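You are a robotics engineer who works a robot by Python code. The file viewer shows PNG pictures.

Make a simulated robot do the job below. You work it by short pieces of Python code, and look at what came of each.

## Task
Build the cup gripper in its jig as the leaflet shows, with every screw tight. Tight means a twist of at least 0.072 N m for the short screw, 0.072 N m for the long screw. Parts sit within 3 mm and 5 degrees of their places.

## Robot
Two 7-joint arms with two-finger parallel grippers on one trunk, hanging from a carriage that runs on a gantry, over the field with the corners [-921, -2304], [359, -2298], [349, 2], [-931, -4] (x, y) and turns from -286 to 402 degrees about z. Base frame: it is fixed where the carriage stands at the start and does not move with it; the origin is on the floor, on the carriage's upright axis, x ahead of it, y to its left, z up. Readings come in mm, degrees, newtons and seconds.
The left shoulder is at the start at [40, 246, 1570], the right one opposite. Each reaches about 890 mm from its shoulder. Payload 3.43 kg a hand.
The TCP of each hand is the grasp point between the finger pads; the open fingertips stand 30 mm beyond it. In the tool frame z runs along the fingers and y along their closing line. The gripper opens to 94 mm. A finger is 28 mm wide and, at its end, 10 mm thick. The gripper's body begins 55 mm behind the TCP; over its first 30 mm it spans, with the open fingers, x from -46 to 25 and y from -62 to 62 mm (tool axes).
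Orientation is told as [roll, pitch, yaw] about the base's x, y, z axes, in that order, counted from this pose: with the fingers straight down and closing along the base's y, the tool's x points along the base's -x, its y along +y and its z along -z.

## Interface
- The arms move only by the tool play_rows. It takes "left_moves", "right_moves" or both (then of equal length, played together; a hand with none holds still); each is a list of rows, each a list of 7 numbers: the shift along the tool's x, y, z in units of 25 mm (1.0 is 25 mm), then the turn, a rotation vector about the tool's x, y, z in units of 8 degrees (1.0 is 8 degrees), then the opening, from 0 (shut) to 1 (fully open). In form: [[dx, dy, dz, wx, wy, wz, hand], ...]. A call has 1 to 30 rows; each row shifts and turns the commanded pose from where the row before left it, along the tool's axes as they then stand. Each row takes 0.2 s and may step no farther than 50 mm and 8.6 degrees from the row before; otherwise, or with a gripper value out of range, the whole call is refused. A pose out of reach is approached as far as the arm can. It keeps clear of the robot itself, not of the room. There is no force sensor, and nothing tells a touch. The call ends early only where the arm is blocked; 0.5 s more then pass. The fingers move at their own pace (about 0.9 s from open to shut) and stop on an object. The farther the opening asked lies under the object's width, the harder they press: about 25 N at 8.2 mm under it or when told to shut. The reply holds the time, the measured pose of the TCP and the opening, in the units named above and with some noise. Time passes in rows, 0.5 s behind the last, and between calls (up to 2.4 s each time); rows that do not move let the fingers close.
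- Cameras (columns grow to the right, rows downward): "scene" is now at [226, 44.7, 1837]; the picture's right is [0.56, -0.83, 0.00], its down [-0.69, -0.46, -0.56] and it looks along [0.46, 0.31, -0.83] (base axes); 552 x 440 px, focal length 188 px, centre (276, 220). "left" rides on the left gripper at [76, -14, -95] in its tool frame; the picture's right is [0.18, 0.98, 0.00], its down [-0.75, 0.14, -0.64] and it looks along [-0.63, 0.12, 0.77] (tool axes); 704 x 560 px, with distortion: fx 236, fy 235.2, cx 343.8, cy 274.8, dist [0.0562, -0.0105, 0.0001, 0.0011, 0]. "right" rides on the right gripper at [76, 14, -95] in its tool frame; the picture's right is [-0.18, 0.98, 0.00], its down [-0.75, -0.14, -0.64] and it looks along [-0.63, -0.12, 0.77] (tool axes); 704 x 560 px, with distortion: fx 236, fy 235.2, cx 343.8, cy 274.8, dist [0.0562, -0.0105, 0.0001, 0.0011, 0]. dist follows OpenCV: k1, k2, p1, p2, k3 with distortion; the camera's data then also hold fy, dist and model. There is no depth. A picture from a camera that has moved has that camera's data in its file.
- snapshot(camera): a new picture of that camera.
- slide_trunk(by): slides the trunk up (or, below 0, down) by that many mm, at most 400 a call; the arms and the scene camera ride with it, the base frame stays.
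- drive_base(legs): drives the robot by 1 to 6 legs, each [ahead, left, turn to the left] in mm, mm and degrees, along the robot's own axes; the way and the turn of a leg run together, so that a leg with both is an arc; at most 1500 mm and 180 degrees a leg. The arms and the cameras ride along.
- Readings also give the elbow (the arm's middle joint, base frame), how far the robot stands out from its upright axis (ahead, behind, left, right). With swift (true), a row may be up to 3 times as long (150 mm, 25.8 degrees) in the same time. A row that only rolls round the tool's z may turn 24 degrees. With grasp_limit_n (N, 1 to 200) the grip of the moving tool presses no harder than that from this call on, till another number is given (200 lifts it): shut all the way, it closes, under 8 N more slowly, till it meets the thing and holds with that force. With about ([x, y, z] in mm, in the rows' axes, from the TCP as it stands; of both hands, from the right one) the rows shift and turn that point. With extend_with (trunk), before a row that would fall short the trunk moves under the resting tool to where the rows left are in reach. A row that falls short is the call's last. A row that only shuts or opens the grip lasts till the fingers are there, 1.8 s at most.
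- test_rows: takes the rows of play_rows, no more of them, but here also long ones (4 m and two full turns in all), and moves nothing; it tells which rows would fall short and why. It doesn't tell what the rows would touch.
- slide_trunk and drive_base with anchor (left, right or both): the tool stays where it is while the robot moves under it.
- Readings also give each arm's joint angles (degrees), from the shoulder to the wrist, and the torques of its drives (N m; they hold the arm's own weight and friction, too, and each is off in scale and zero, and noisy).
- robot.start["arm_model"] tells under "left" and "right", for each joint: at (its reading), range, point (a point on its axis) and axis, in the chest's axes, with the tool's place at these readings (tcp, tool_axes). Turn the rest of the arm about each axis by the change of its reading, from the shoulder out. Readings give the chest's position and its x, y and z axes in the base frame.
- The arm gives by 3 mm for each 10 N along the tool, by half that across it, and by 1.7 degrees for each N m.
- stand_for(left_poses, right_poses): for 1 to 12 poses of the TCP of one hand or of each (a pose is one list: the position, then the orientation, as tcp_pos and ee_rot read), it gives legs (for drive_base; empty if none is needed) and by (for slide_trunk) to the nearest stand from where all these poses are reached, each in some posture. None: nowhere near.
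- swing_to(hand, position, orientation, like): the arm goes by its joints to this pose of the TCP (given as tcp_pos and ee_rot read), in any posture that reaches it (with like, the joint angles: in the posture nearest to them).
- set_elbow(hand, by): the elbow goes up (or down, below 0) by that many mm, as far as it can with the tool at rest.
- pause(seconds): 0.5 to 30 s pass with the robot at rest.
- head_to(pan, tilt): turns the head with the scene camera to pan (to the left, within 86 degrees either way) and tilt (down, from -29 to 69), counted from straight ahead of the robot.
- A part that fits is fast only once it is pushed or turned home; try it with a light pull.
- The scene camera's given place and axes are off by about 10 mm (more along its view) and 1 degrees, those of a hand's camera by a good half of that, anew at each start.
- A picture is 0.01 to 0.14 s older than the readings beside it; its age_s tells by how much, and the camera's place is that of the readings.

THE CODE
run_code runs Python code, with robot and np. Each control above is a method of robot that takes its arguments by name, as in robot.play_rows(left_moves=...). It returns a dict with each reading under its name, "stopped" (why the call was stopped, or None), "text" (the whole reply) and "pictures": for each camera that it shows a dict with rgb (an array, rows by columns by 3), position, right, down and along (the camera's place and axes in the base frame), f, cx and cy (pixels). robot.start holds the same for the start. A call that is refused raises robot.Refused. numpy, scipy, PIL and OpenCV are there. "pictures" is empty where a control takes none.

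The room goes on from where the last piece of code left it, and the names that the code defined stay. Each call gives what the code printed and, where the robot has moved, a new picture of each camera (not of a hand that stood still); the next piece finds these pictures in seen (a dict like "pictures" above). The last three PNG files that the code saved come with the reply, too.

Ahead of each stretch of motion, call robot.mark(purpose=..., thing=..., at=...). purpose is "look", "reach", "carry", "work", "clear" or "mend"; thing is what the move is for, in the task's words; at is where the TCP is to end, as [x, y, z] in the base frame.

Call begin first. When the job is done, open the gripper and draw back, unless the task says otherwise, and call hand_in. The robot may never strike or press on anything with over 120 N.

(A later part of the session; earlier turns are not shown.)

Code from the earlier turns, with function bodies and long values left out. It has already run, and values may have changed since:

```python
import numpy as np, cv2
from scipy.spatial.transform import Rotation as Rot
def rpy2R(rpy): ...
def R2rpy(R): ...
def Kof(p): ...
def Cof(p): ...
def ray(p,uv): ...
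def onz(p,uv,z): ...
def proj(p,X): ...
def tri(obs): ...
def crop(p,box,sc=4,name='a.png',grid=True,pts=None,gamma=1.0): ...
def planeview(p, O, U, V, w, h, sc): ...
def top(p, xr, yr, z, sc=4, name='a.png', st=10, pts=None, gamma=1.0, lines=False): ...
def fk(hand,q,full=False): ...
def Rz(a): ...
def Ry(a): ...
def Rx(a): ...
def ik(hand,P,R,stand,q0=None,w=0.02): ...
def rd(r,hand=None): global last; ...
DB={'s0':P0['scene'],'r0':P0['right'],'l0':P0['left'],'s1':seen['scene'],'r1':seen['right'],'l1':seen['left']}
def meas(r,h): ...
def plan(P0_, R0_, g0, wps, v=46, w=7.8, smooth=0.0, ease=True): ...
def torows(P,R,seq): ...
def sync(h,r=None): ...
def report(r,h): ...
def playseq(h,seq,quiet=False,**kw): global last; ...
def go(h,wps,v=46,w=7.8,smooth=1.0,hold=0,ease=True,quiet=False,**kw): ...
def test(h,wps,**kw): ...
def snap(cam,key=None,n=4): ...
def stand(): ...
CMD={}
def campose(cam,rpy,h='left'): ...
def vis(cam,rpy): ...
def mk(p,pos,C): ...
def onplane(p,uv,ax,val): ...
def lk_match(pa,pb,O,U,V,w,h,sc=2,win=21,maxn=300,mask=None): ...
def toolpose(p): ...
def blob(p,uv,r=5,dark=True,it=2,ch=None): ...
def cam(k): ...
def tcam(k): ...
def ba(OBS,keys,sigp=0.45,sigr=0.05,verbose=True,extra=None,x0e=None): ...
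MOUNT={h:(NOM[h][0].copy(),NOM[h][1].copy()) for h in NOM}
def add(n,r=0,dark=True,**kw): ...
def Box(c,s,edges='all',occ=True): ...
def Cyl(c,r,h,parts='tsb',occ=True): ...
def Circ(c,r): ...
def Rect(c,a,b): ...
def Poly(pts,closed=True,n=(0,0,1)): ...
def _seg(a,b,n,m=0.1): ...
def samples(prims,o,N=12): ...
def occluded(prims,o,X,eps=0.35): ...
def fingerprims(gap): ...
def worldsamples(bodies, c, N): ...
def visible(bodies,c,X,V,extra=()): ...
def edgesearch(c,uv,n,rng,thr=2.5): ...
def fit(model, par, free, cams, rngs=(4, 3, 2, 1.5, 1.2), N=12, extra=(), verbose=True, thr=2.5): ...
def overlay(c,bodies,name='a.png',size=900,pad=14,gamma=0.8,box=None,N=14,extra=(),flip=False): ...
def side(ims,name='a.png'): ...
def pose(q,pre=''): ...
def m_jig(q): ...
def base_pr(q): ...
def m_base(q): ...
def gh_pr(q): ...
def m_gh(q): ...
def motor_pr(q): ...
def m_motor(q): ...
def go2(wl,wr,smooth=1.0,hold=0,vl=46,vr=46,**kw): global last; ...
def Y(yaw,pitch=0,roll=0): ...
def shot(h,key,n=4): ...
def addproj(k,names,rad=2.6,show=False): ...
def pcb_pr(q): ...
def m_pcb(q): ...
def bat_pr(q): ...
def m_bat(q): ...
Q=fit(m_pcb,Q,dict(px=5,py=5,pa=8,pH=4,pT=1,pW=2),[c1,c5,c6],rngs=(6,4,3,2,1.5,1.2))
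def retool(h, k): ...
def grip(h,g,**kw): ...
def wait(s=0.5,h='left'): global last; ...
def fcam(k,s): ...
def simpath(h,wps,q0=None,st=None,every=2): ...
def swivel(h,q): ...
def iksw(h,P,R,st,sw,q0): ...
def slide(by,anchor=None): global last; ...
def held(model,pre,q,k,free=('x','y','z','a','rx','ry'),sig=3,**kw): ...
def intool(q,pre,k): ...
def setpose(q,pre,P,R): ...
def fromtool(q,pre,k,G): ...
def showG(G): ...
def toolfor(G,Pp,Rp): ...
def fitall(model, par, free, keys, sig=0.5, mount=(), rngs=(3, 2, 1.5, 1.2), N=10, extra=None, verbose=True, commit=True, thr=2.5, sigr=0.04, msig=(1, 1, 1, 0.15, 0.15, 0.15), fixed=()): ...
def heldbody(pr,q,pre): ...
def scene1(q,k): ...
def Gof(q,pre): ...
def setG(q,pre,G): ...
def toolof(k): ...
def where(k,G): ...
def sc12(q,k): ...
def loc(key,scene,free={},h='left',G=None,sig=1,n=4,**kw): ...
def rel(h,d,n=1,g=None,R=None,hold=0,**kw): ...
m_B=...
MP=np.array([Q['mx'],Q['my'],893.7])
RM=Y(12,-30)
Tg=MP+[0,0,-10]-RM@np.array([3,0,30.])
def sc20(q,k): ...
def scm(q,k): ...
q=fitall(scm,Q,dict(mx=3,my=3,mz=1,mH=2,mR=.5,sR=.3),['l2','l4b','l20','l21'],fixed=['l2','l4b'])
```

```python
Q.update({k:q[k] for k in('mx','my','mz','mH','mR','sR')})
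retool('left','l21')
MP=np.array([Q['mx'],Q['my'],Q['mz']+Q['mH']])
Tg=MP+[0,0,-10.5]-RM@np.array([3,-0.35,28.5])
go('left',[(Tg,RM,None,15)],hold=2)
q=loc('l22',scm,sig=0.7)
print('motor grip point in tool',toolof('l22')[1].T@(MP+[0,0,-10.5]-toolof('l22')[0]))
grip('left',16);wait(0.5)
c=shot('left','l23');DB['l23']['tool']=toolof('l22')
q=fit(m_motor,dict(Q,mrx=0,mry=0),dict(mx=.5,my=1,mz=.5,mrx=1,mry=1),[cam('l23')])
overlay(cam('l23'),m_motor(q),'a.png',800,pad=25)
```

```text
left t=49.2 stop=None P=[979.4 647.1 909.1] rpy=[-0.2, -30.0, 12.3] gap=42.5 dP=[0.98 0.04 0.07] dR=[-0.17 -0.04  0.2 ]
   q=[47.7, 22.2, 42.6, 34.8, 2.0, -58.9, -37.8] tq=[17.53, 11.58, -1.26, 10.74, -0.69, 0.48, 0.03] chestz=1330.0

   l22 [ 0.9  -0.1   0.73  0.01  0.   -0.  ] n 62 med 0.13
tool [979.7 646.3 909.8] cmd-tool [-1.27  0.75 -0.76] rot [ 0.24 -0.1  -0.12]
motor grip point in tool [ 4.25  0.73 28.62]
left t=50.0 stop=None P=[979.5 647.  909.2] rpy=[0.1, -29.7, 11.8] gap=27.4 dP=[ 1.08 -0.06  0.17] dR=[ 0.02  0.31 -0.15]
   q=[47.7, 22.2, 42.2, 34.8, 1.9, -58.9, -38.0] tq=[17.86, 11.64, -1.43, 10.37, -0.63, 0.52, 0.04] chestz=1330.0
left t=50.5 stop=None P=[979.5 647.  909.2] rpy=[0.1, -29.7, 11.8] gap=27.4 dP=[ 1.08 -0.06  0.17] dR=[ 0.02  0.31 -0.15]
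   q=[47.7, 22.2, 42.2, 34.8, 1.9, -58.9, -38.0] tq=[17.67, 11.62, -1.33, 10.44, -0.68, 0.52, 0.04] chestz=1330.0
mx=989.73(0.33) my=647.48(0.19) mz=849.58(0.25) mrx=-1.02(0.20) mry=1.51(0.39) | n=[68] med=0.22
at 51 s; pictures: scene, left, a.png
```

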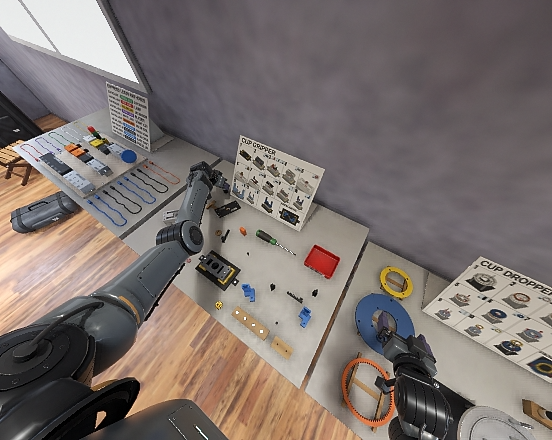

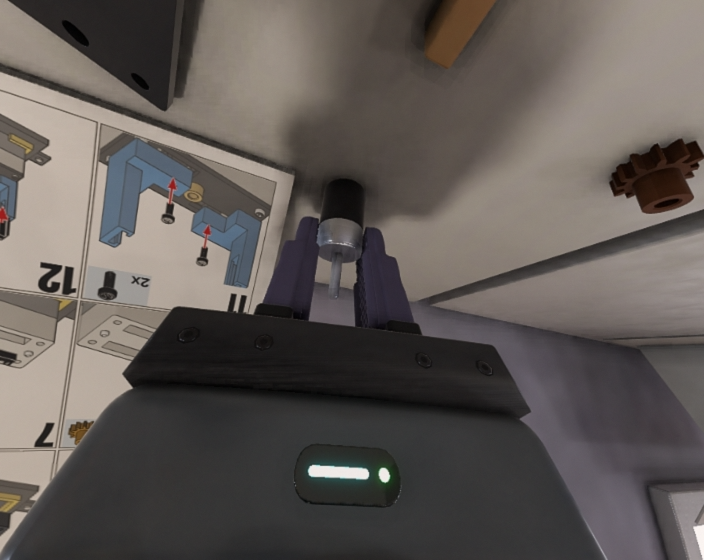

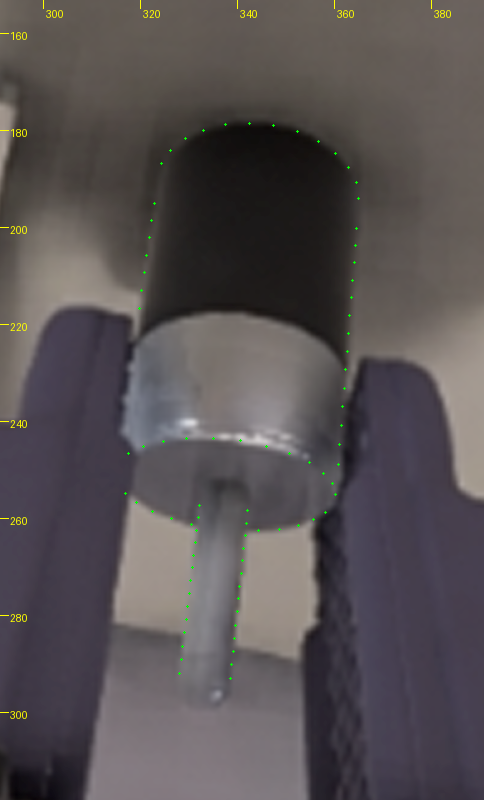

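```python
fm=dict(mx=.5,my=1,mz=.5,mrx=1,mry=1)
q22=fit(m_motor,dict(Q,mrx=0,mry=0),fm,[cam('l22')])
Q.update(mrx=0,mry=0)
G22=intool(Q,'m','l22');showG(G22)
robot.mark(purpose='carry',thing='motor',at=[Q['Bx']-12,Q['By'],927])
retool('left','l22')
slide(244)
c=shot('left','l24')
q=fit(m_motor,fromtool(Q,'m','l24',G22),fm,[c]);showG(intool(q,'m','l24'));showG(intool(q22,'m','l22'))
side([overlay(cam('l22'),m_motor(q22),None,800,pad=25),overlay(c,m_motor(q),None,800,pad=25)])
```

```text
mx=989.48(0.41) my=648.91(0.19) mz=849.58(0.25) mrx=-0.66(0.21) mry=1.78(0.40) | n=[79] med=0.19
in tool [20.84  0.86 57.52] [ -6.66  29.17 -13.91]
left t=54.1 stop=None P=[ 978.5  646.3 1153.7] rpy=[0.0, -29.7, 11.9] gap=27.4 dP=[-1.2 -0.  -0.1] dR=[ 0.18  0.19 -0.22]
   q=[47.8, 22.0, 42.6, 34.8, 2.8, -59.0, -39.0] tq=[18.96, 12.53, -1.65, 11.11, -0.69, 0.6, 0.04] chestz=1574.3
right t=54.1 stop=None P=[ 779.7 -236.5 1239.1] rpy=[-0.1, -49.7, -0.2] gap=94.1 dP=[-0.3 -1.5 -0.9] dR=[-0.06  0.3  -0.28]
   q=[-16.8, 23.2, -13.4, 133.4, 8.4, -64.8, 18.9] tq=[6.07, 4.44, 2.7, 7.1, 0.27, 0.49, -0.11] chestz=1574.3
[-727.0, 54.0] [336.5, 0.5, 1574.3] []
mx=989.44(0.39) my=647.96(0.27) mz=1092.49(0.25) mrx=-0.31(0.25) mry=1.81(0.38) | n=[71] med=0.21
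in tool [20.99 -0.27 57.58] [ -7.37  30.75 -14.14]
in tool [21.2   0.73 57.25] [ -7.45  30.93 -14.15]
at 54 s; pictures: scene, right, left, a.png
```

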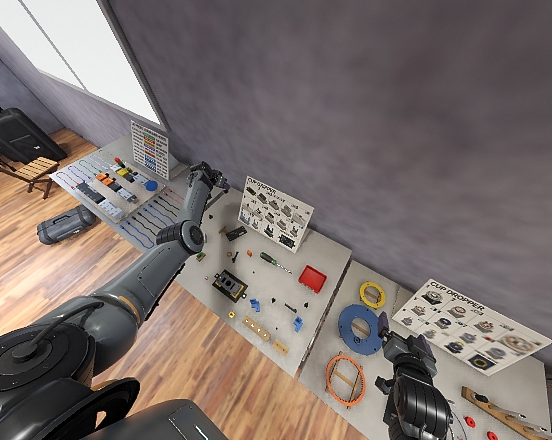

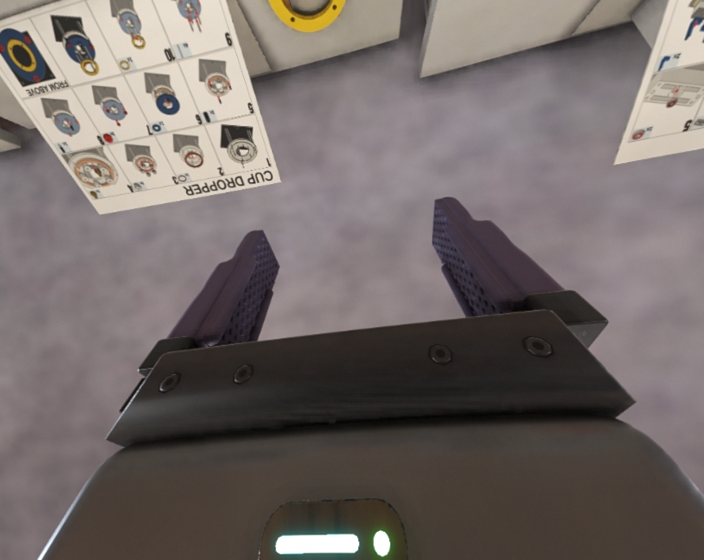

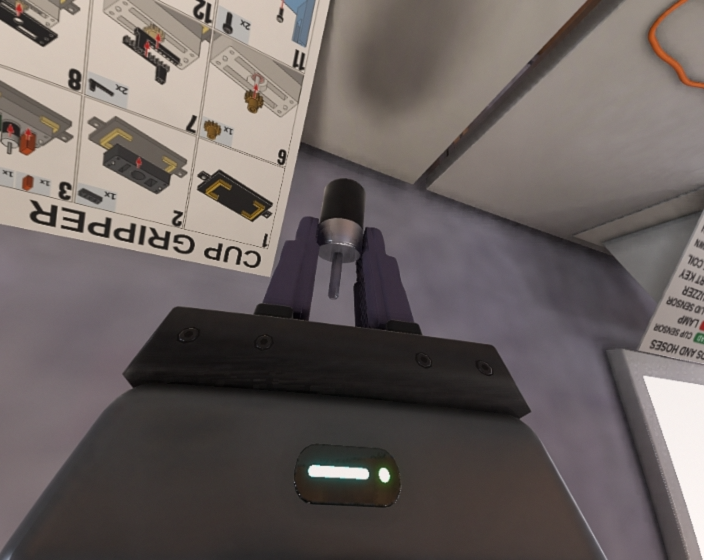

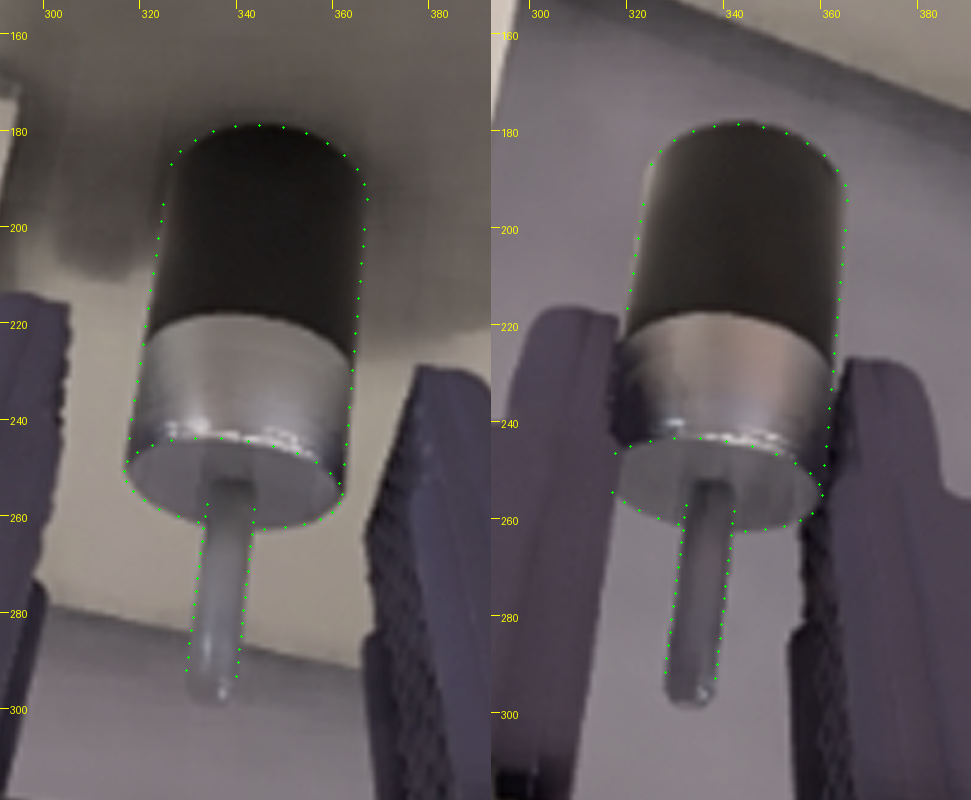

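```python
Rt=Y(0,-29.9);GM_=(np.array([20.7,-0.25,57.7]),Rt.T);setG(Q,'hm',GM_)
Pb,Rb=pose(Q,'B');BT=Pb[2]+Q['bH'];print(BT)
retool('left','l24')
Ph,Rh=toolfor(GM_,(Pb[0],Pb[1],BT+16),Rz(8))
wl=[(Ph+[20,15,50],Rh,None),(Ph+[0,0,25],None,None),(Ph,None,None,20)]
test('left',wl)
go('left',wl,hold=2)
def sc25(q,k): return m_jig(q)+m_B(q)+m_bat(q)+[heldbody(motor_pr(q),q,'hm')]
q=loc('l25',sc25,dict(hmy=.3),G='hm')
overlay(cam('l25'),sc25(q,0),'a.png',1300)
```

```text
895.199257275733
13 rows: every row is in reach
left t=58.3 stop=None P=[637.8 379.7 971.6] rpy=[0.2, -29.9, 7.8] gap=27.4 dP=[ 1.73 -0.87  0.06] dR=[ 0.17  0.02 -0.1 ]
   q=[-31.4, 2.1, 20.4, 102.7, -19.7, -41.1, 11.8] tq=[0.34, 4.86, 2.25, 10.45, 0.27, 1.05, 0.04] chestz=1574.3
hmy=-0.39(0.05)
   l25 [-0.69 -1.07 -0.72  0.02 -0.02  0.  ] n 406 med 0.24
tool [637.   378.94 970.66] cmd-tool [-0.92  1.63  0.88] rot [-0.14 -0.    0.09]
l25 part at [647.76 380.19 910.32] a 7.91 rx 0.14 ry 0.00
at 58 s; pictures: scene, left, a.png
```

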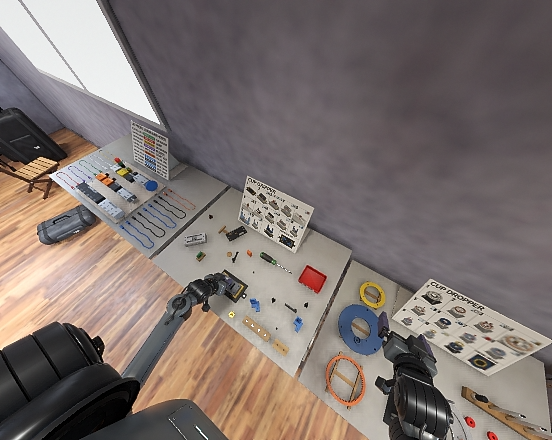

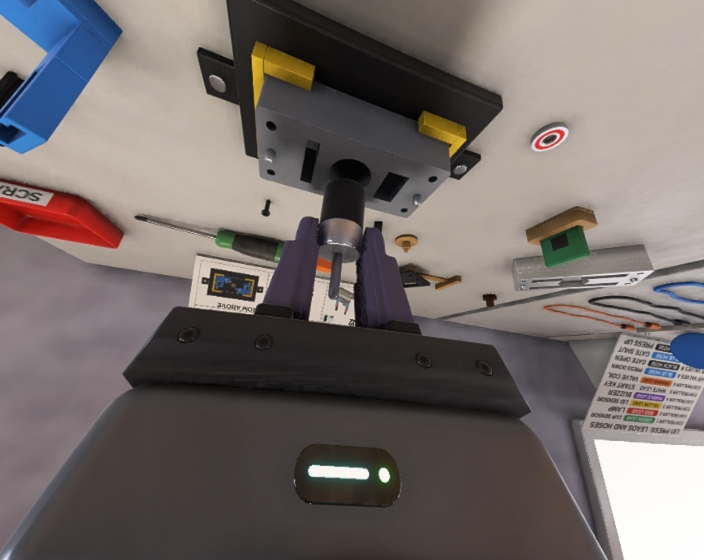

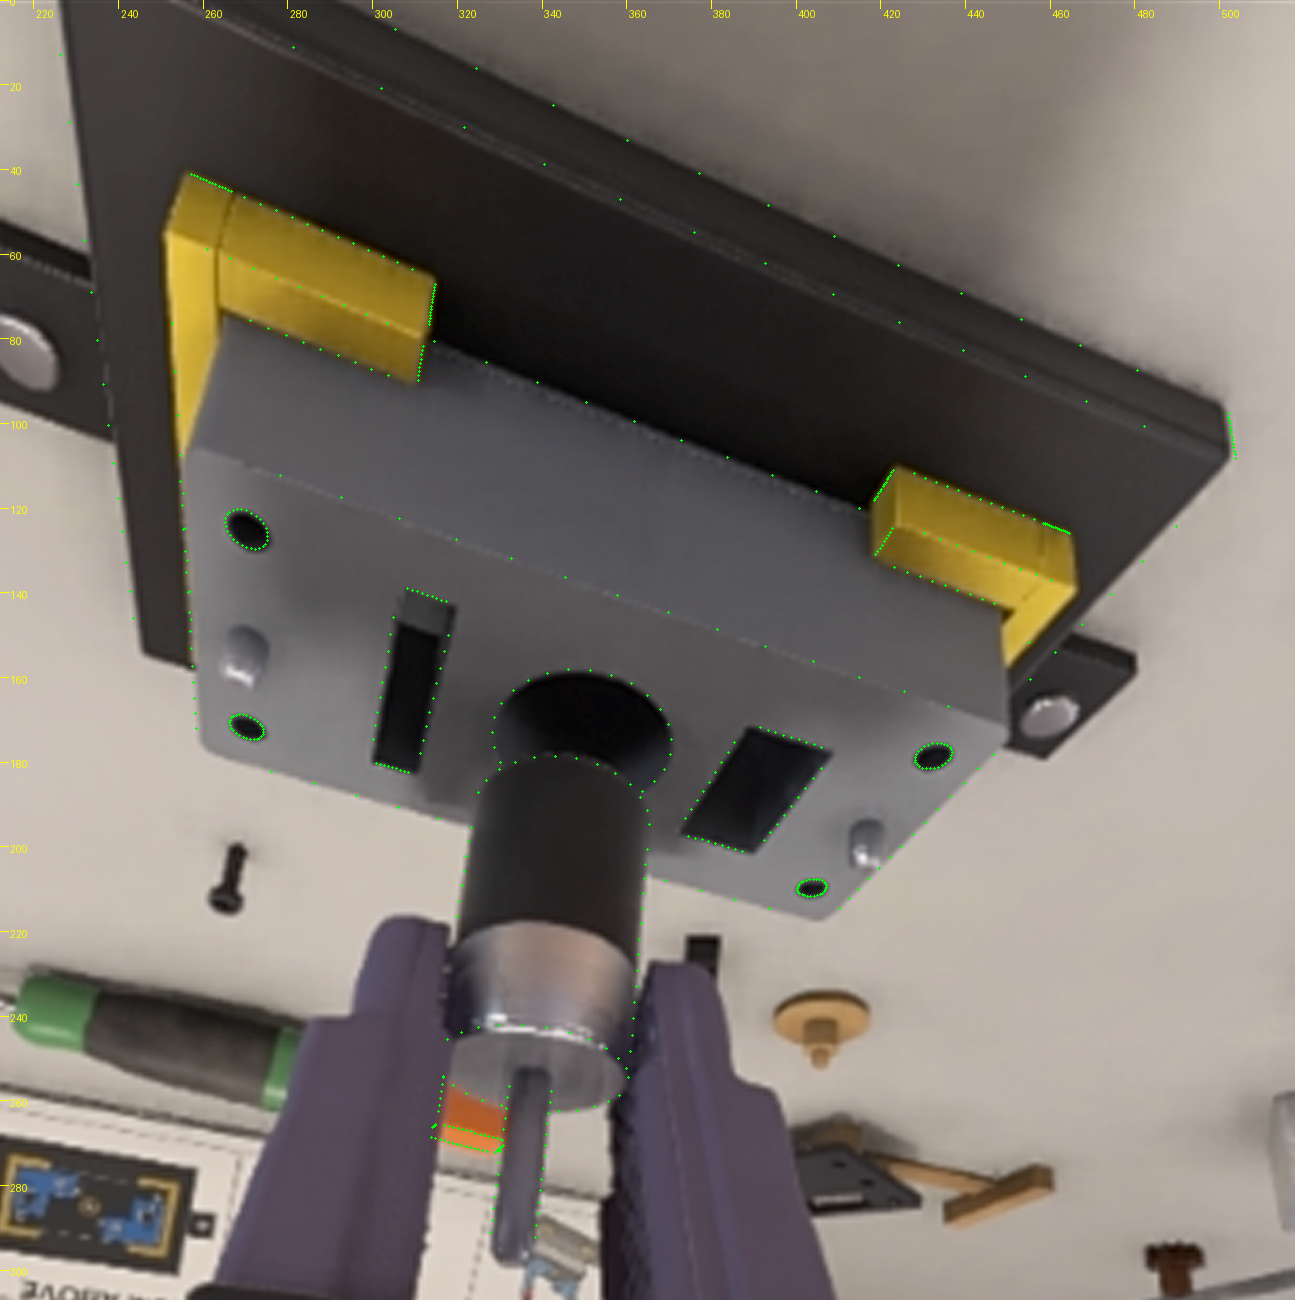

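```python
_mj=m_jig
def m_jig(q):
    b=_mj(q);b[0][0][0]['edges']='none';return b
def base_pr(q):
    H=q['bH']
    pr=[Box((0,0,H/2),(q['L'],q['W'],H),'t'),Circ((0,0,H),q['mr']),Rect((q['batx'],0,H),q['bata'],q['batb']),Rect((q['pcx'],0,H),q['pca'],q['pcb'])]
    pr+=[Circ((s*q['hx'],u*q['hy'],H),q['hr']) for s in(-1,1) for u in(-1,1)]
    return pr
def scA(q,k):
    b=m_jig(q)
    if k in('l19','l25'): b+=m_B(q)
    if k in('l10','l11','l17'): b+=[heldbody(base_pr(q),q,'hb')]
    if k in('l1','l11','l17','l19','r1'): b+=m_bat(q)
    if k=='l25': b+=[heldbody(motor_pr(q),q,'hm')]
    return b
q=fitall(scA,Q,dict(jx=1,jy=1,jt=1,jh=1,ja=.3,ja_=1,jb_=1,jw=1,jl=1,Bx=1,By=1,Bz=1,Ba=.5,mr=.5,bata=1,batb=1,pca=1,pcb=1,batx=.5,pcx=.5,hr=.3,ox=1,oy=1,oz=1,oa=1,hmy=.3),['l1','r1','l10','l11','l17','l19','l25'])
Q.update(q);Pb,Rb=pose(Q,'B');BT=Pb[2]+Q['bH'];print(Pb,BT)
P,R=where('l25',Gof(Q,'hm'))
```

```text
jx=647.21(0.19) jy=382.45(0.19) jt=11.51(0.24) jh=11.44(0.10) ja=90.29(0.03) ja_=121.28(0.13) jb_=55.32(0.12) jw=5.94(0.05) jl=31.57(0.06) Bx=646.78(0.20) By=382.17(0.19) Bz=862.11(0.23) Ba=-89.72(0.05) mr=14.45(0.04) bata=14.96(0.07) batb=27.03(0.07) pca=7.89(0.11) pcb=35.09(0.09) batx=-30.11(0.04) pcx=28.17(0.06) hr=2.75(0.02) ox=838.81(0.25) oy=403.53(0.20) oz=849.22(0.24) oa=-8.07(0.23) hmy=-0.39(0.05)
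   l1 [-0.25 -0.37 -0.18 -0.01  0.01  0.  ] n 291 med 0.12
   r1 [-0.32 -0.17 -0.06 -0.    0.01  0.02] n 162 med 0.10
   l10 [-0.37  0.14 -0.35  0.01  0.01  0.  ] n 317 med 0.09
   l11 [ 0.29  0.43  0.1   0.02 -0.01 -0.02] n 276 med 0.10
   l17 [ 1.08  0.28  0.4   0.02 -0.02  0.03] n 277 med 0.12
   l19 [ 0.55  0.37  0.29  0.02  0.01 -0.03] n 332 med 0.13
   l25 [-1.01 -0.83 -0.25 -0.   -0.01  0.01] n 337 med 0.13
[646.78 382.17 862.11] 895.5246837974581
l25 part at [647.42 380.42 910.8 ] a 7.91 rx 0.12 ry 0.02
at 58 s; pictures: none, as the robot has not moved
```

```python
d=np.array([Pb[0],Pb[1],BT+4.5])-P;print(d)
rel('left',d,3,hold=2)
def sc25(q,k): return m_jig(q)+m_B(q)+[heldbody(motor_pr(q),q,'hm')]
q=loc('l26',sc25,dict(hmy=.3),G='hm');print(Pb)
overlay(cam('l26'),sc25(q,0),'a.png',900,box=(290,140,410,260))
```

```text
[ -0.64   1.75 -10.77]
left t=59.3 stop=None P=[637.5 382.2 959. ] rpy=[0.2, -30.0, 7.8] gap=27.4 dP=[ 2.07 -0.12 -1.77] dR=[ 0.19 -0.08 -0.1 ]
   q=[-30.7, 2.4, 20.2, 100.2, -19.0, -39.4, 11.1] tq=[-0.52, 4.6, 2.2, 10.93, 0.24, 0.8, 0.04] chestz=1574.3
hmy=-0.38(0.06)
   l26 [-0.86 -0.85  0.36  0.01 -0.01 -0.03] n 329 med 0.12
tool [636.01 381.78 959.66] cmd-tool [-0.58  0.54  1.1 ] rot [-0.17  0.04 -0.  ]
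l26 part at [646.82 383.08 899.34] a 8.00 rx 0.17 ry -0.04
[646.78 382.17 862.11]
at 59 s; pictures: scene, left, a.png
```

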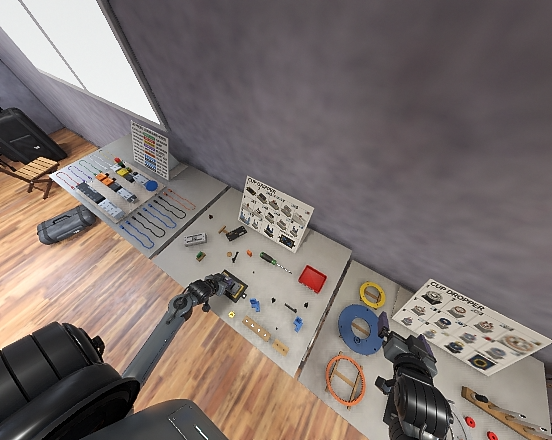

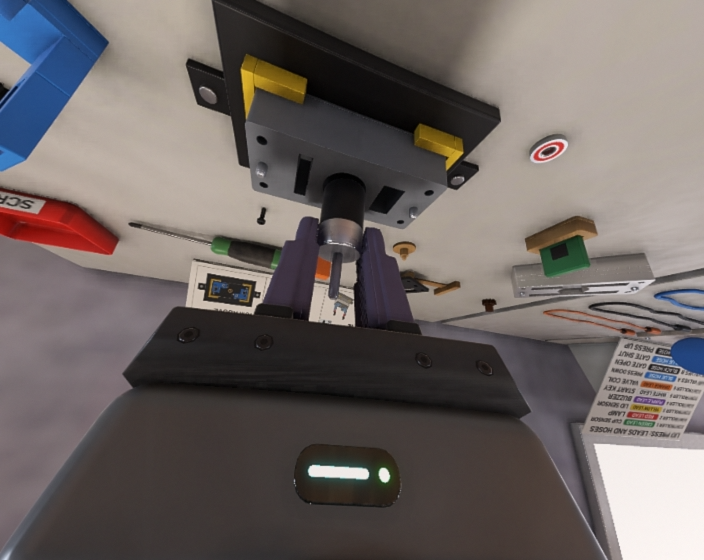

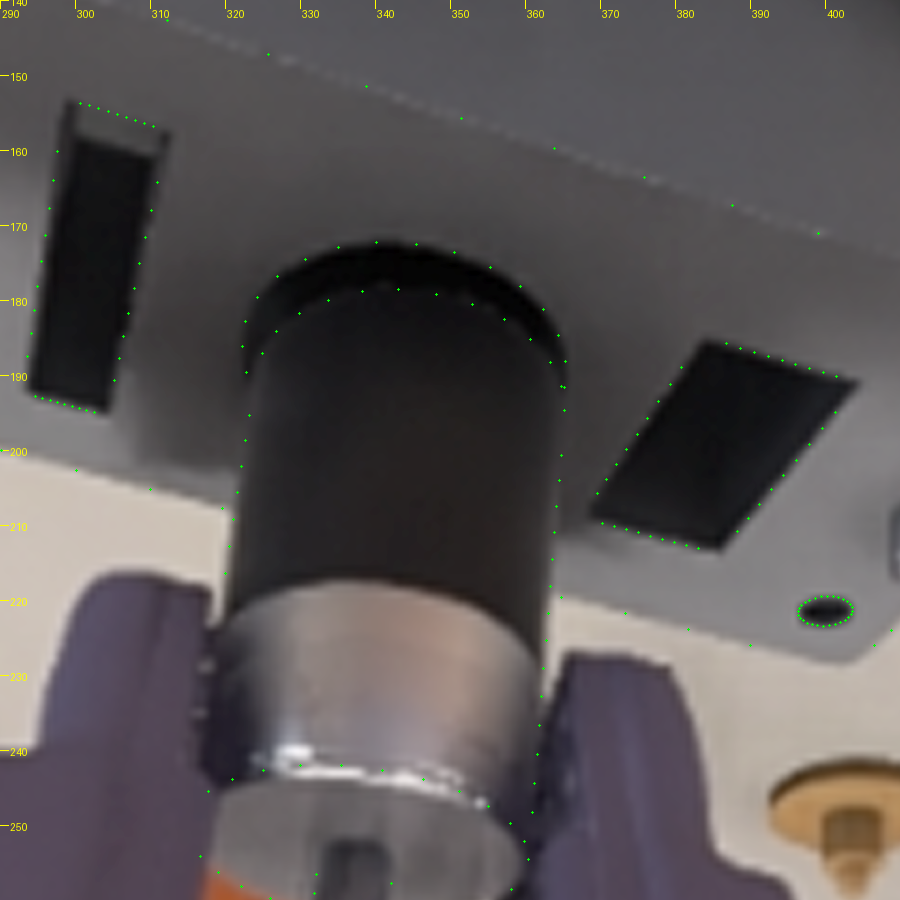

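```python
rel('left',(0,-0.6,-1.5),1,quiet=True)
rel('left',(0,0,-6),3,hold=2)
q=loc('l27',sc25,dict(hmy=.5,hmx=.5,hmz=.5),G='hm');print(Pb)
overlay(cam('l27'),sc25(q,0),'a.png',900,box=(290,150,410,310))
```

```text
left t=60.9 stop=None P=[637.7 381.  952.6] rpy=[0.2, -29.8, 7.8] gap=27.4 dP=[ 2.27 -0.72 -0.67] dR=[ 0.16  0.12 -0.1 ]
   q=[-30.2, 2.4, 19.7, 98.8, -18.3, -38.5, 10.4] tq=[0.17, 5.13, 2.17, 10.77, 0.19, 0.92, 0.06] chestz=1574.3
hmy=-0.40(0.07) hmx=-20.52(0.26) hmz=-57.76(0.37)
   l27 [-1.54 -0.05 -0.57  0.02 -0.01 -0.  ] n 317 med 0.15
tool [636.17 380.83 952.38] cmd-tool [-0.74  0.89  0.89] rot [-0.1   0.09  0.08]
l27 part at [647.22 382.06 892.1 ] a 7.92 rx 0.10 ry -0.09
[646.78 382.17 862.11]
at 61 s; pictures: scene, left, a.png
```

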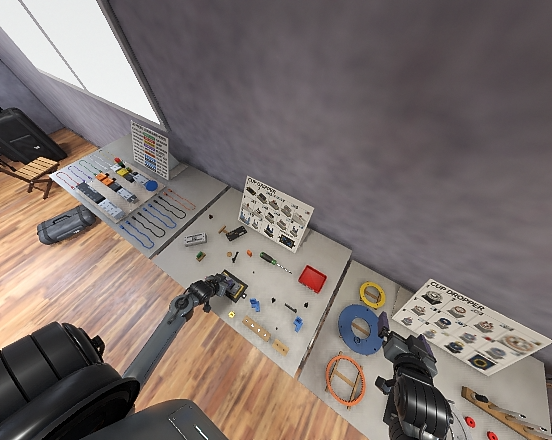

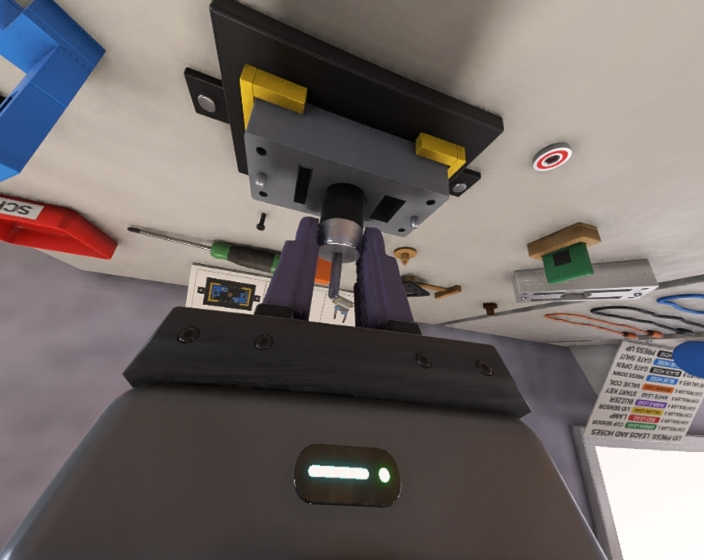

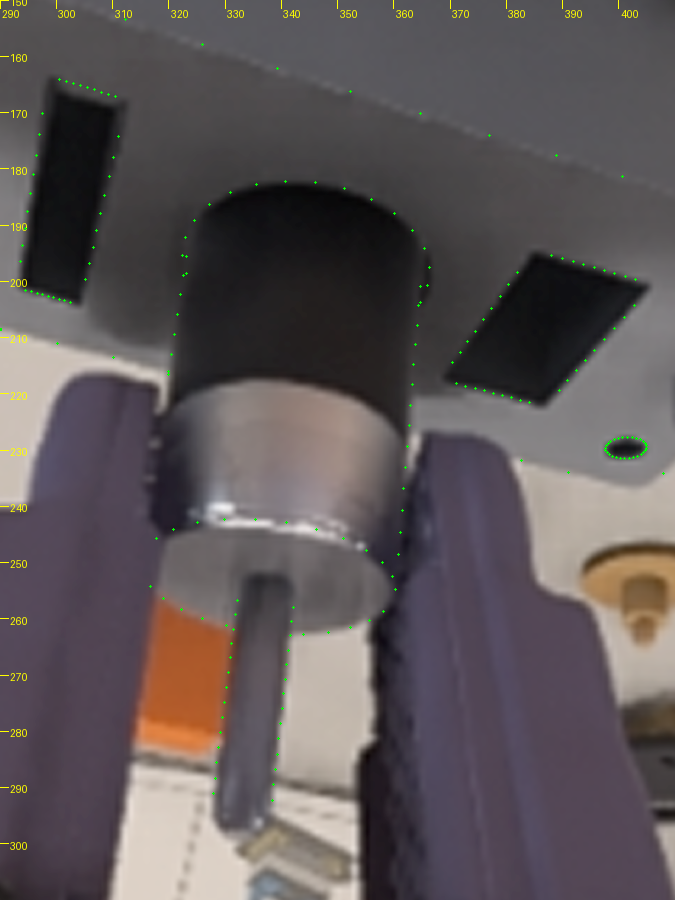

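```python
rel('left',(-0.3,0,-24),4,hold=2)
q=loc('l28',sc25,dict(hmy=.5,hmx=.5,hmz=.5),G='hm')
P,R=where('l28',Gof(q,'hm'))
if P[2]<870:
    robot.mark(purpose='clear',thing='motor',at=(CMD['left'][0]+[-15,0,55]).tolist())
    grip('left',42)
    go('left',[(CMD['left'][0]+[-15,0,55],None,None,30)],hold=1)
    Q.update(Mx=Pb[0],My=Pb[1],Mz=867)
    def m_M(q): return [(motor_pr(q),*pose(q,'M'))]
    def sc29(q,k): return m_jig(q)+m_B(q)+m_M(q)
    q=loc('l29',sc29,dict(Mx=.3,My=.3,Mz=2))
    overlay(cam('l29'),sc29(q,0),'a.png',1200)
```

```text
left t=62.4 stop=None P=[636.7 381.3 931. ] rpy=[0.0, -30.1, 7.8] gap=27.4 dP=[ 1.57 -0.42  1.73] dR=[ 0.03 -0.2  -0.2 ]
   q=[-28.8, 2.8, 18.9, 94.0, -16.7, -35.3, 9.0] tq=[-1.06, 3.9, 1.84, 7.25, 0.33, 0.18, 0.02] chestz=1574.3
hmy=-0.41(0.07) hmx=-20.69(0.28) hmz=-57.74(0.39)
   l28 [-0.27 -0.58 -0.33  0.05 -0.02 -0.03] n 265 med 0.26
tool [636.16 380.94 930.28] cmd-tool [-1.03  0.78 -1.02] rot [-0.16  0.18  0.02]
l28 part at [647.15 382.21 869.95] a 7.98 rx 0.16 ry -0.18
l28 part at [647.15 382.21 869.95] a 7.98 rx 0.16 ry -0.18
left t=63.3 stop=None P=[638.1 380.6 931. ] rpy=[0.0, -30.4, 7.7] gap=41.5 dP=[ 2.97 -1.12  1.73] dR=[ 0.07 -0.5  -0.3 ]
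   q=[-28.8, 2.8, 18.9, 94.0, -16.8, -35.0, 9.0] tq=[-2.03, 5.15, 3.04, 6.22, 0.98, -0.18, 0.03] chestz=1574.2
left t=64.2 stop=None P=[620.7 382.6 984.7] rpy=[0.1, -30.1, 7.9] gap=42.2 dP=[0.57 0.88 0.43] dR=[ 0.11 -0.19 -0.05]
   q=[-34.5, 1.9, 21.6, 106.4, -21.8, -41.2, 13.7] tq=[-0.66, 4.0, 2.12, 9.88, 0.23, 0.88, 0.03] chestz=1574.2
Mx=646.85(0.28) My=382.01(0.10) Mz=865.73(0.32)
   l29 [-0.01 -0.73 -1.46  0.01 -0.02  0.  ] n 297 med 0.22
tool [620.98 381.33 983.31] cmd-tool [-0.85  0.39  0.96] rot [-0.12  0.01  0.09]
at 64 s; pictures: scene, left, a.png
```

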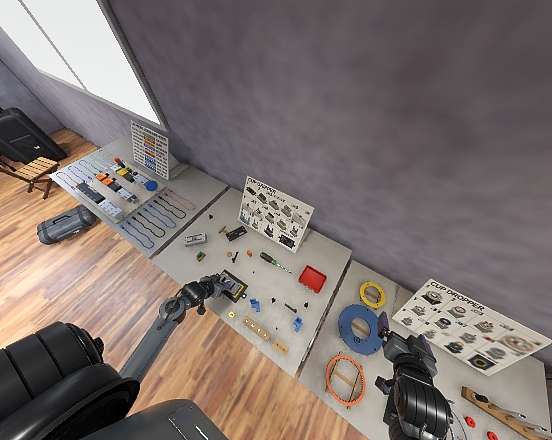

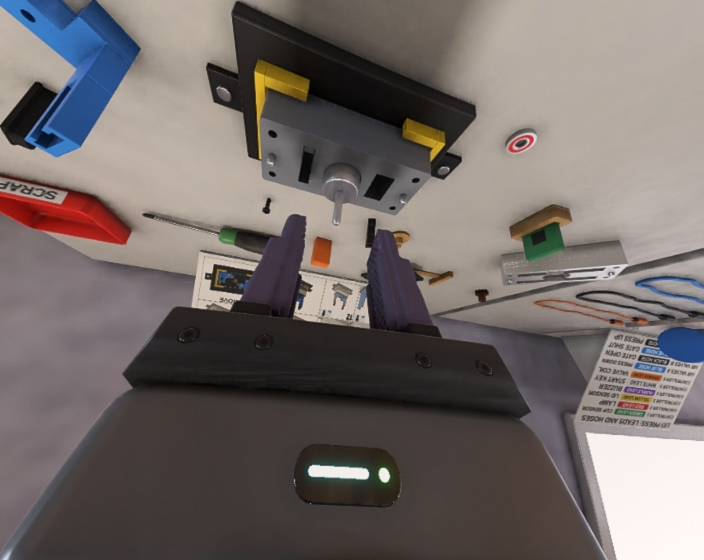

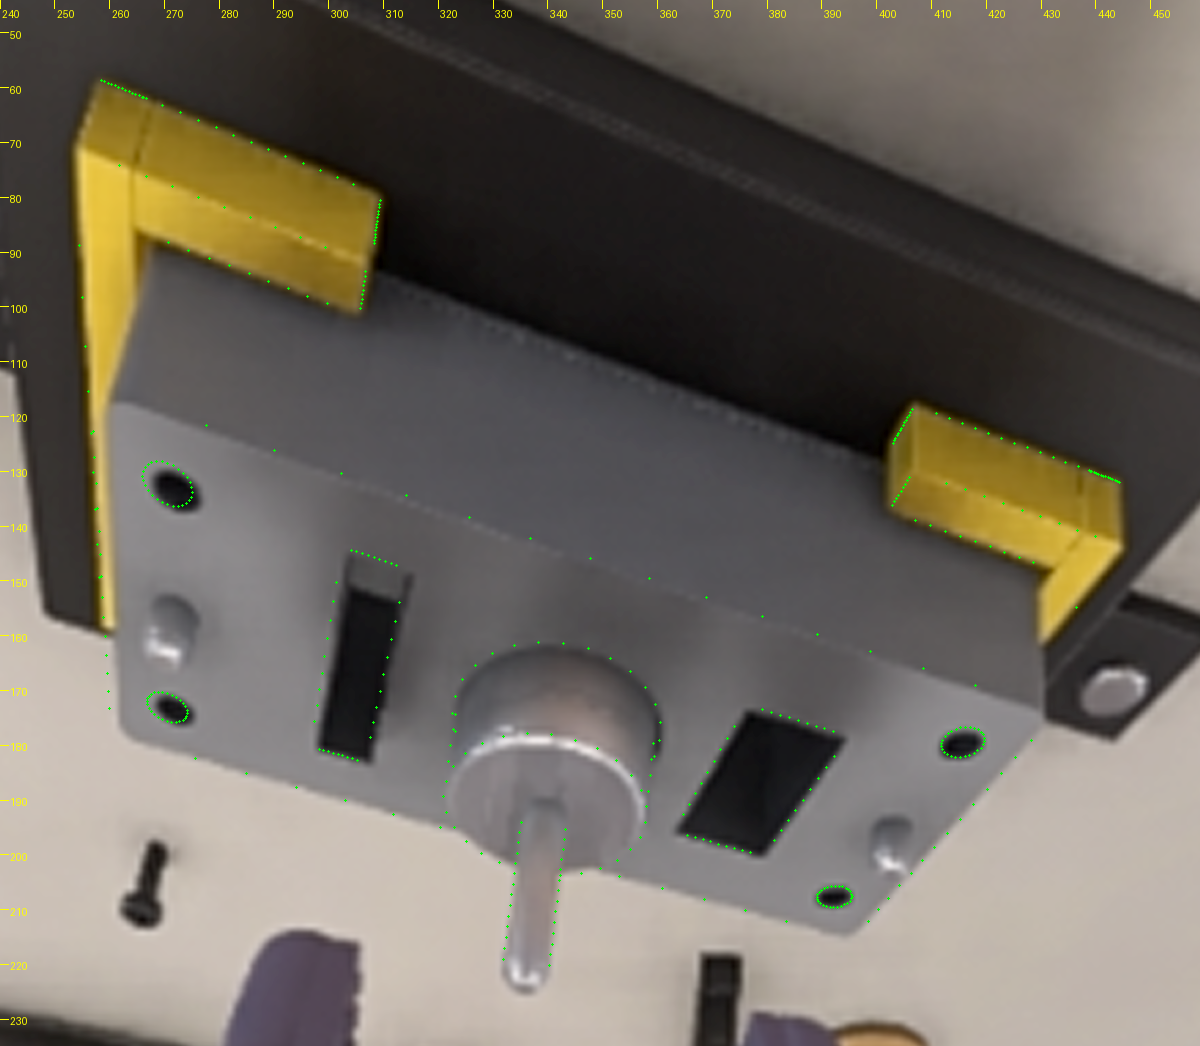

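```python
q=fitall(sc29,Q,dict(Bx=1,By=1,Ba=.7,Mx=1,My=1,Mz=2),['l29'],sig=1);Q.update(q)
c=cam('l28');Pt,Rt=toolof('l28')
for uv in [(318,218),(308,216),(365,227),(375,227.5)]:
    print(Rt.T@(onz(c,uv,BT)-Pt))
print(MOUNT['left'][0],Rot.from_matrix(MOUNT['left'][1]).as_euler('xyz',degrees=True))
t=tcam('l5')
for uv,y in [((260,208),-47.3),((261.5,248),-47.3),((418,235.5),46.6),((402.8,268.7),46.6)]: print(onplane(t,uv,1,y))
crop(DB['l28'],(280,180,400,270),9,'a.png',gamma=0.6)
```

```text
Bx=647.74(0.08) By=383.03(0.08) Ba=-89.72(0.08) Mx=647.45(0.76) My=382.32(0.18) Mz=867.37(0.72)
   l29 [-0.79 -0.64 -0.06  0.01 -0.   -0.  ] n 320 med 0.13
[ 13.01 -15.06  32.59]
[ 13.24 -21.04  32.44]
[12.15 14.13 33.17]
[13.27 20.13 32.54]
[ 79.37 -11.38 -98.1 ] [-39.8   -0.2   79.33]
[ 15.27 -47.3   27.73]
[-11.26 -47.3   26.99]
[14.38 46.6  29.3 ]
[-12.27  46.6   29.58]
at 64 s; pictures: a.png
```

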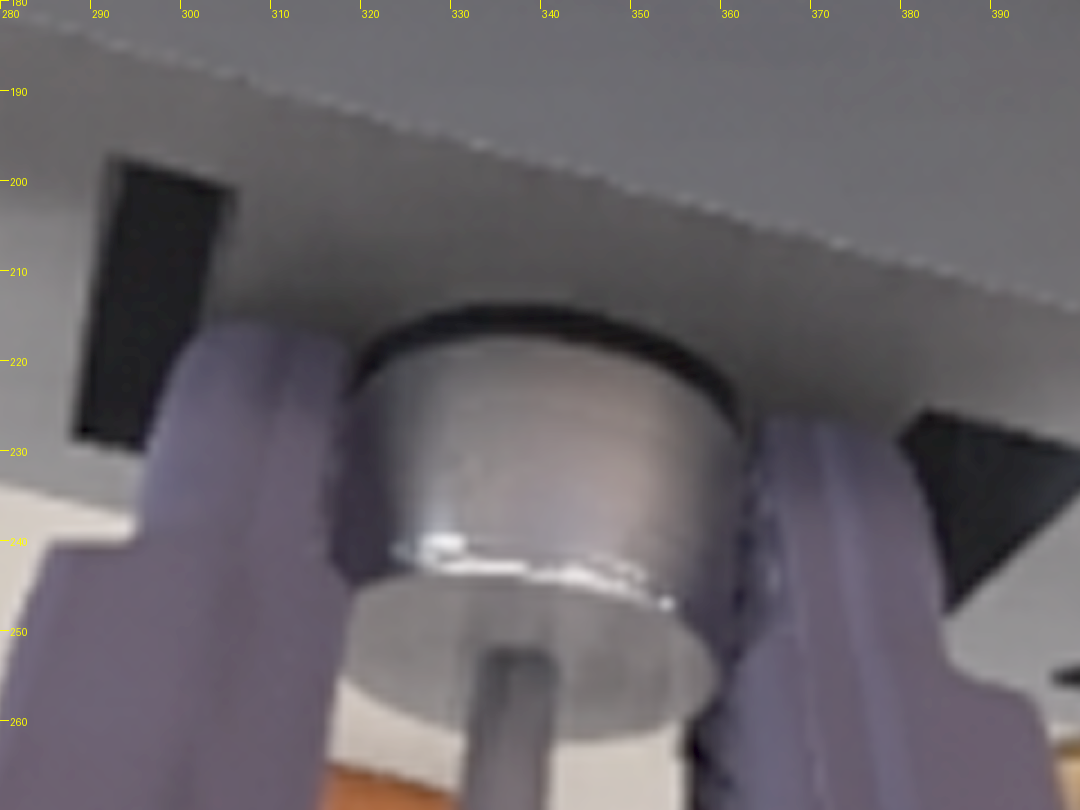

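```python
ZT=32.0;YC=-0.38
retool('left','l29')
def tcp_for(P,R,x=0): return np.array(P,float)-R@np.array([x,YC,ZT])
OT=Q['oz']+Q['oH'];RO=Y(Q['oa'])
Tg=tcp_for((Q['ox'],Q['oy'],OT-10),RO)
robot.mark(purpose='reach',thing='battery (orange block)',at=Tg.tolist())
wl=[(Tg+[-20,0,70],RO,38),(Tg+[0,0,50],None,None),(Tg+[0,0,25],None,None,20)]
test('left',wl);go('left',wl,hold=2)
def sco(q,k): return m_bat(q)
q=loc('l30',sco,sig=0.8)
overlay(cam('l30'),sco(q,0),'a.png',700)
```

```text
8 rows: every row is in reach
left t=67.0 stop=None P=[841.4 404.  936.8] rpy=[-0.1, -0.4, -8.0] gap=38.3 dP=[ 2.54  0.09 -0.43] dR=[-0.15 -0.38  0.07]
   q=[22.7, 16.1, 6.5, 44.0, -31.2, -65.5, 8.5] tq=[13.68, 8.51, 1.65, 9.2, -0.02, -0.01, 0.04] chestz=1574.3

   l30 [ 1.15  0.85  0.55 -0.    0.   -0.  ] n 66 med 0.18
tool [841.35 404.6  937.04] cmd-tool [-2.49 -0.7   0.2 ] rot [ 0.27  0.2  -0.08]
at 67 s; pictures: scene, left, a.png
```

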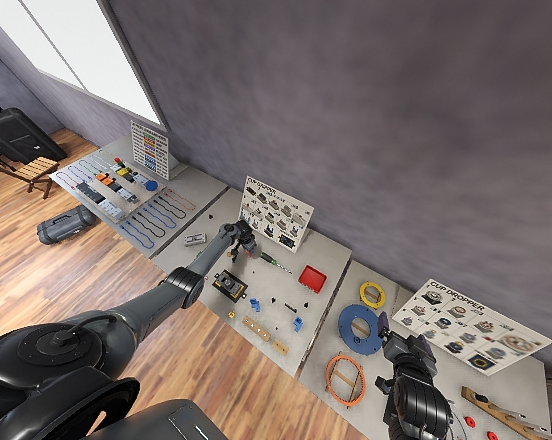

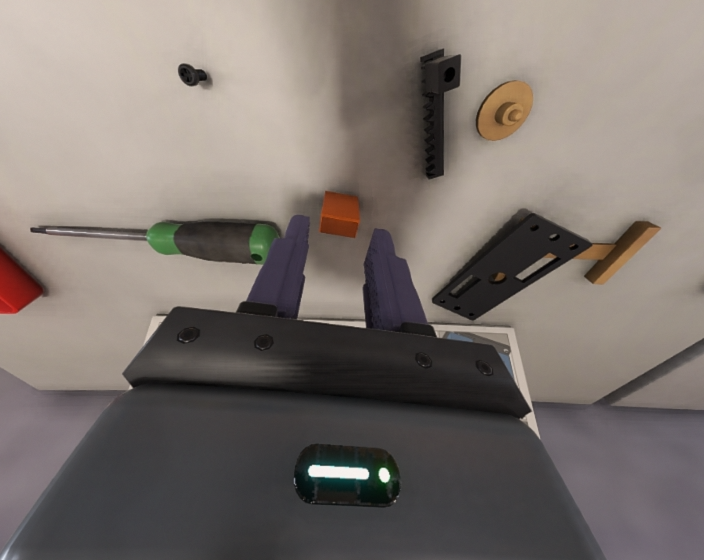

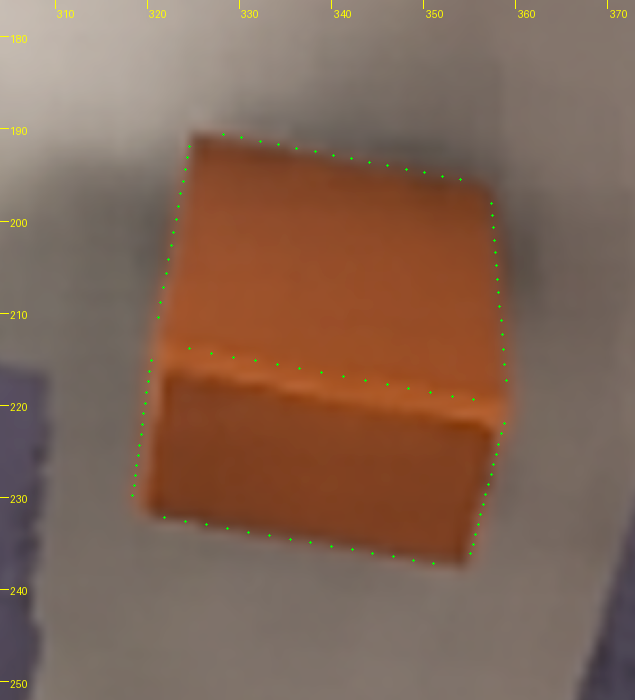

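```python
def ChBox(T,W,H,c,z0=0,bottom=True):
    pr=[Box((0,0,z0+H/2),(T,W,H-2*c),'tvb' if bottom else 'tv'),Rect((0,0,z0+H),T-2*c,W-2*c)]
    return pr
def bat_pr(q): return ChBox(q['oT'],q['oW'],q['oH'],q['oc'])
Q.update(oc=1.4,oz=848.2,oH=43,oT=14,oW=26)
def scb(q,k): return m_bat(q)+(m_jig(q) if k in('l11','l19') else [])
q=fitall(scb,Q,dict(ox=1,oy=1,oz=.5,oH=2,oT=.3,oW=.3,oc=.3,oa=1),['l2','r1','l11','l19','l30'],fixed=['l11','l19'])
Q.update(q);side([overlay(cam(k),m_bat(Q),None,500) for k in('l11','l30')])
retool('left','l30')
OT=Q['oz']+Q['oH'];RO=Y(Q['oa']);Tg=tcp_for((Q['ox'],Q['oy'],OT-10),RO)
go('left',[(Tg,RO,None,15)],hold=2)
q=loc('l31',sco,sig=0.7);G=intool(Q,'o','l31');showG(G)
grip('left',14,quiet=True);wait(0.5)
shot('left','l32');setG(Q,'ho',G);Q['ho0']=0
def scho(q,k): return [heldbody(bat_pr(q),q,'ho')]
print({k:round(Q[k],2) for k in Q if k.startswith('ho')})
q=fitall(scho,Q,dict(hox=.5,hoy=1,hoa=1,horx=1,hory=.3),['l32'])
overlay(cam('l32'),scho(dict(q,_tool=toolof('l32')),0),'b.png',700,pad=25)
```

```text
ox=838.78(0.27) oy=403.58(0.08) oz=848.80(0.26) oH=43.10(0.15) oT=14.16(0.10) oW=25.90(0.07) oc=0.77(0.06) oa=-8.32(0.23)
   l2 [ 0.27  0.22  0.41  0.   -0.    0.01] n 114 med 0.24
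   r1 [-0.17  0.17  0.15  0.01  0.01  0.01] n 105 med 0.13
   l11 [ 0.29  0.43  0.1   0.02 -0.01 -0.02] n 160 med 0.25
   l19 [ 0.55  0.37  0.29  0.02  0.01 -0.03] n 185 med 0.26
   l30 [ 1.09  0.83  1.09  0.    0.   -0.  ] n 90 med 0.28
left t=68.1 stop=None P=[838.  403.6 913. ] rpy=[0.3, 0.1, -8.1] gap=38.3 dP=[-0.84 -0.36 -0.9 ] dR=[0.31 0.06 0.22]
   q=[25.4, 16.2, 3.3, 36.0, -26.8, -60.2, 5.6] tq=[14.03, 8.3, 1.56, 8.79, -0.01, -0.12, 0.05] chestz=1574.3

   l31 [ 0.27  1.09  0.6   0.01  0.01 -0.  ] n 93 med 0.27
tool [838.04 404.64 914.07] cmd-tool [ 0.8  -0.68 -0.17] rot [-0.18  0.05 -0.42]
in tool [-0.86 -1.16 65.26] [-0.19  0.02 -0.42]
left t=69.3 stop=None P=[838.  403.7 913.7] rpy=[0.3, 0.1, -8.1] gap=25.0 dP=[-0.84 -0.26 -0.2 ] dR=[0.31 0.06 0.22]
   q=[25.2, 16.2, 3.3, 36.2, -26.9, -60.3, 5.7] tq=[14.3, 8.79, 1.73, 8.71, -0.04, -0.05, 0.03] chestz=1574.3
{'hox': np.float64(0.86), 'hoy': np.float64(-1.16), 'hoz': np.float64(-65.26), 'hoa': np.float64(-0.42), 'horx': np.float64(-0.19), 'hory': np.float64(0.02), 'ho0': 0}
hox=2.26(0.13) hoy=-0.72(0.15) hoa=-0.46(0.60) horx=-1.05(0.40) hory=-0.20(0.20)
   l32 [ 0.  0.  0. -0. -0.  0.] n 57 med 0.32
at 69 s; pictures: scene, left, a.png, b.png
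```

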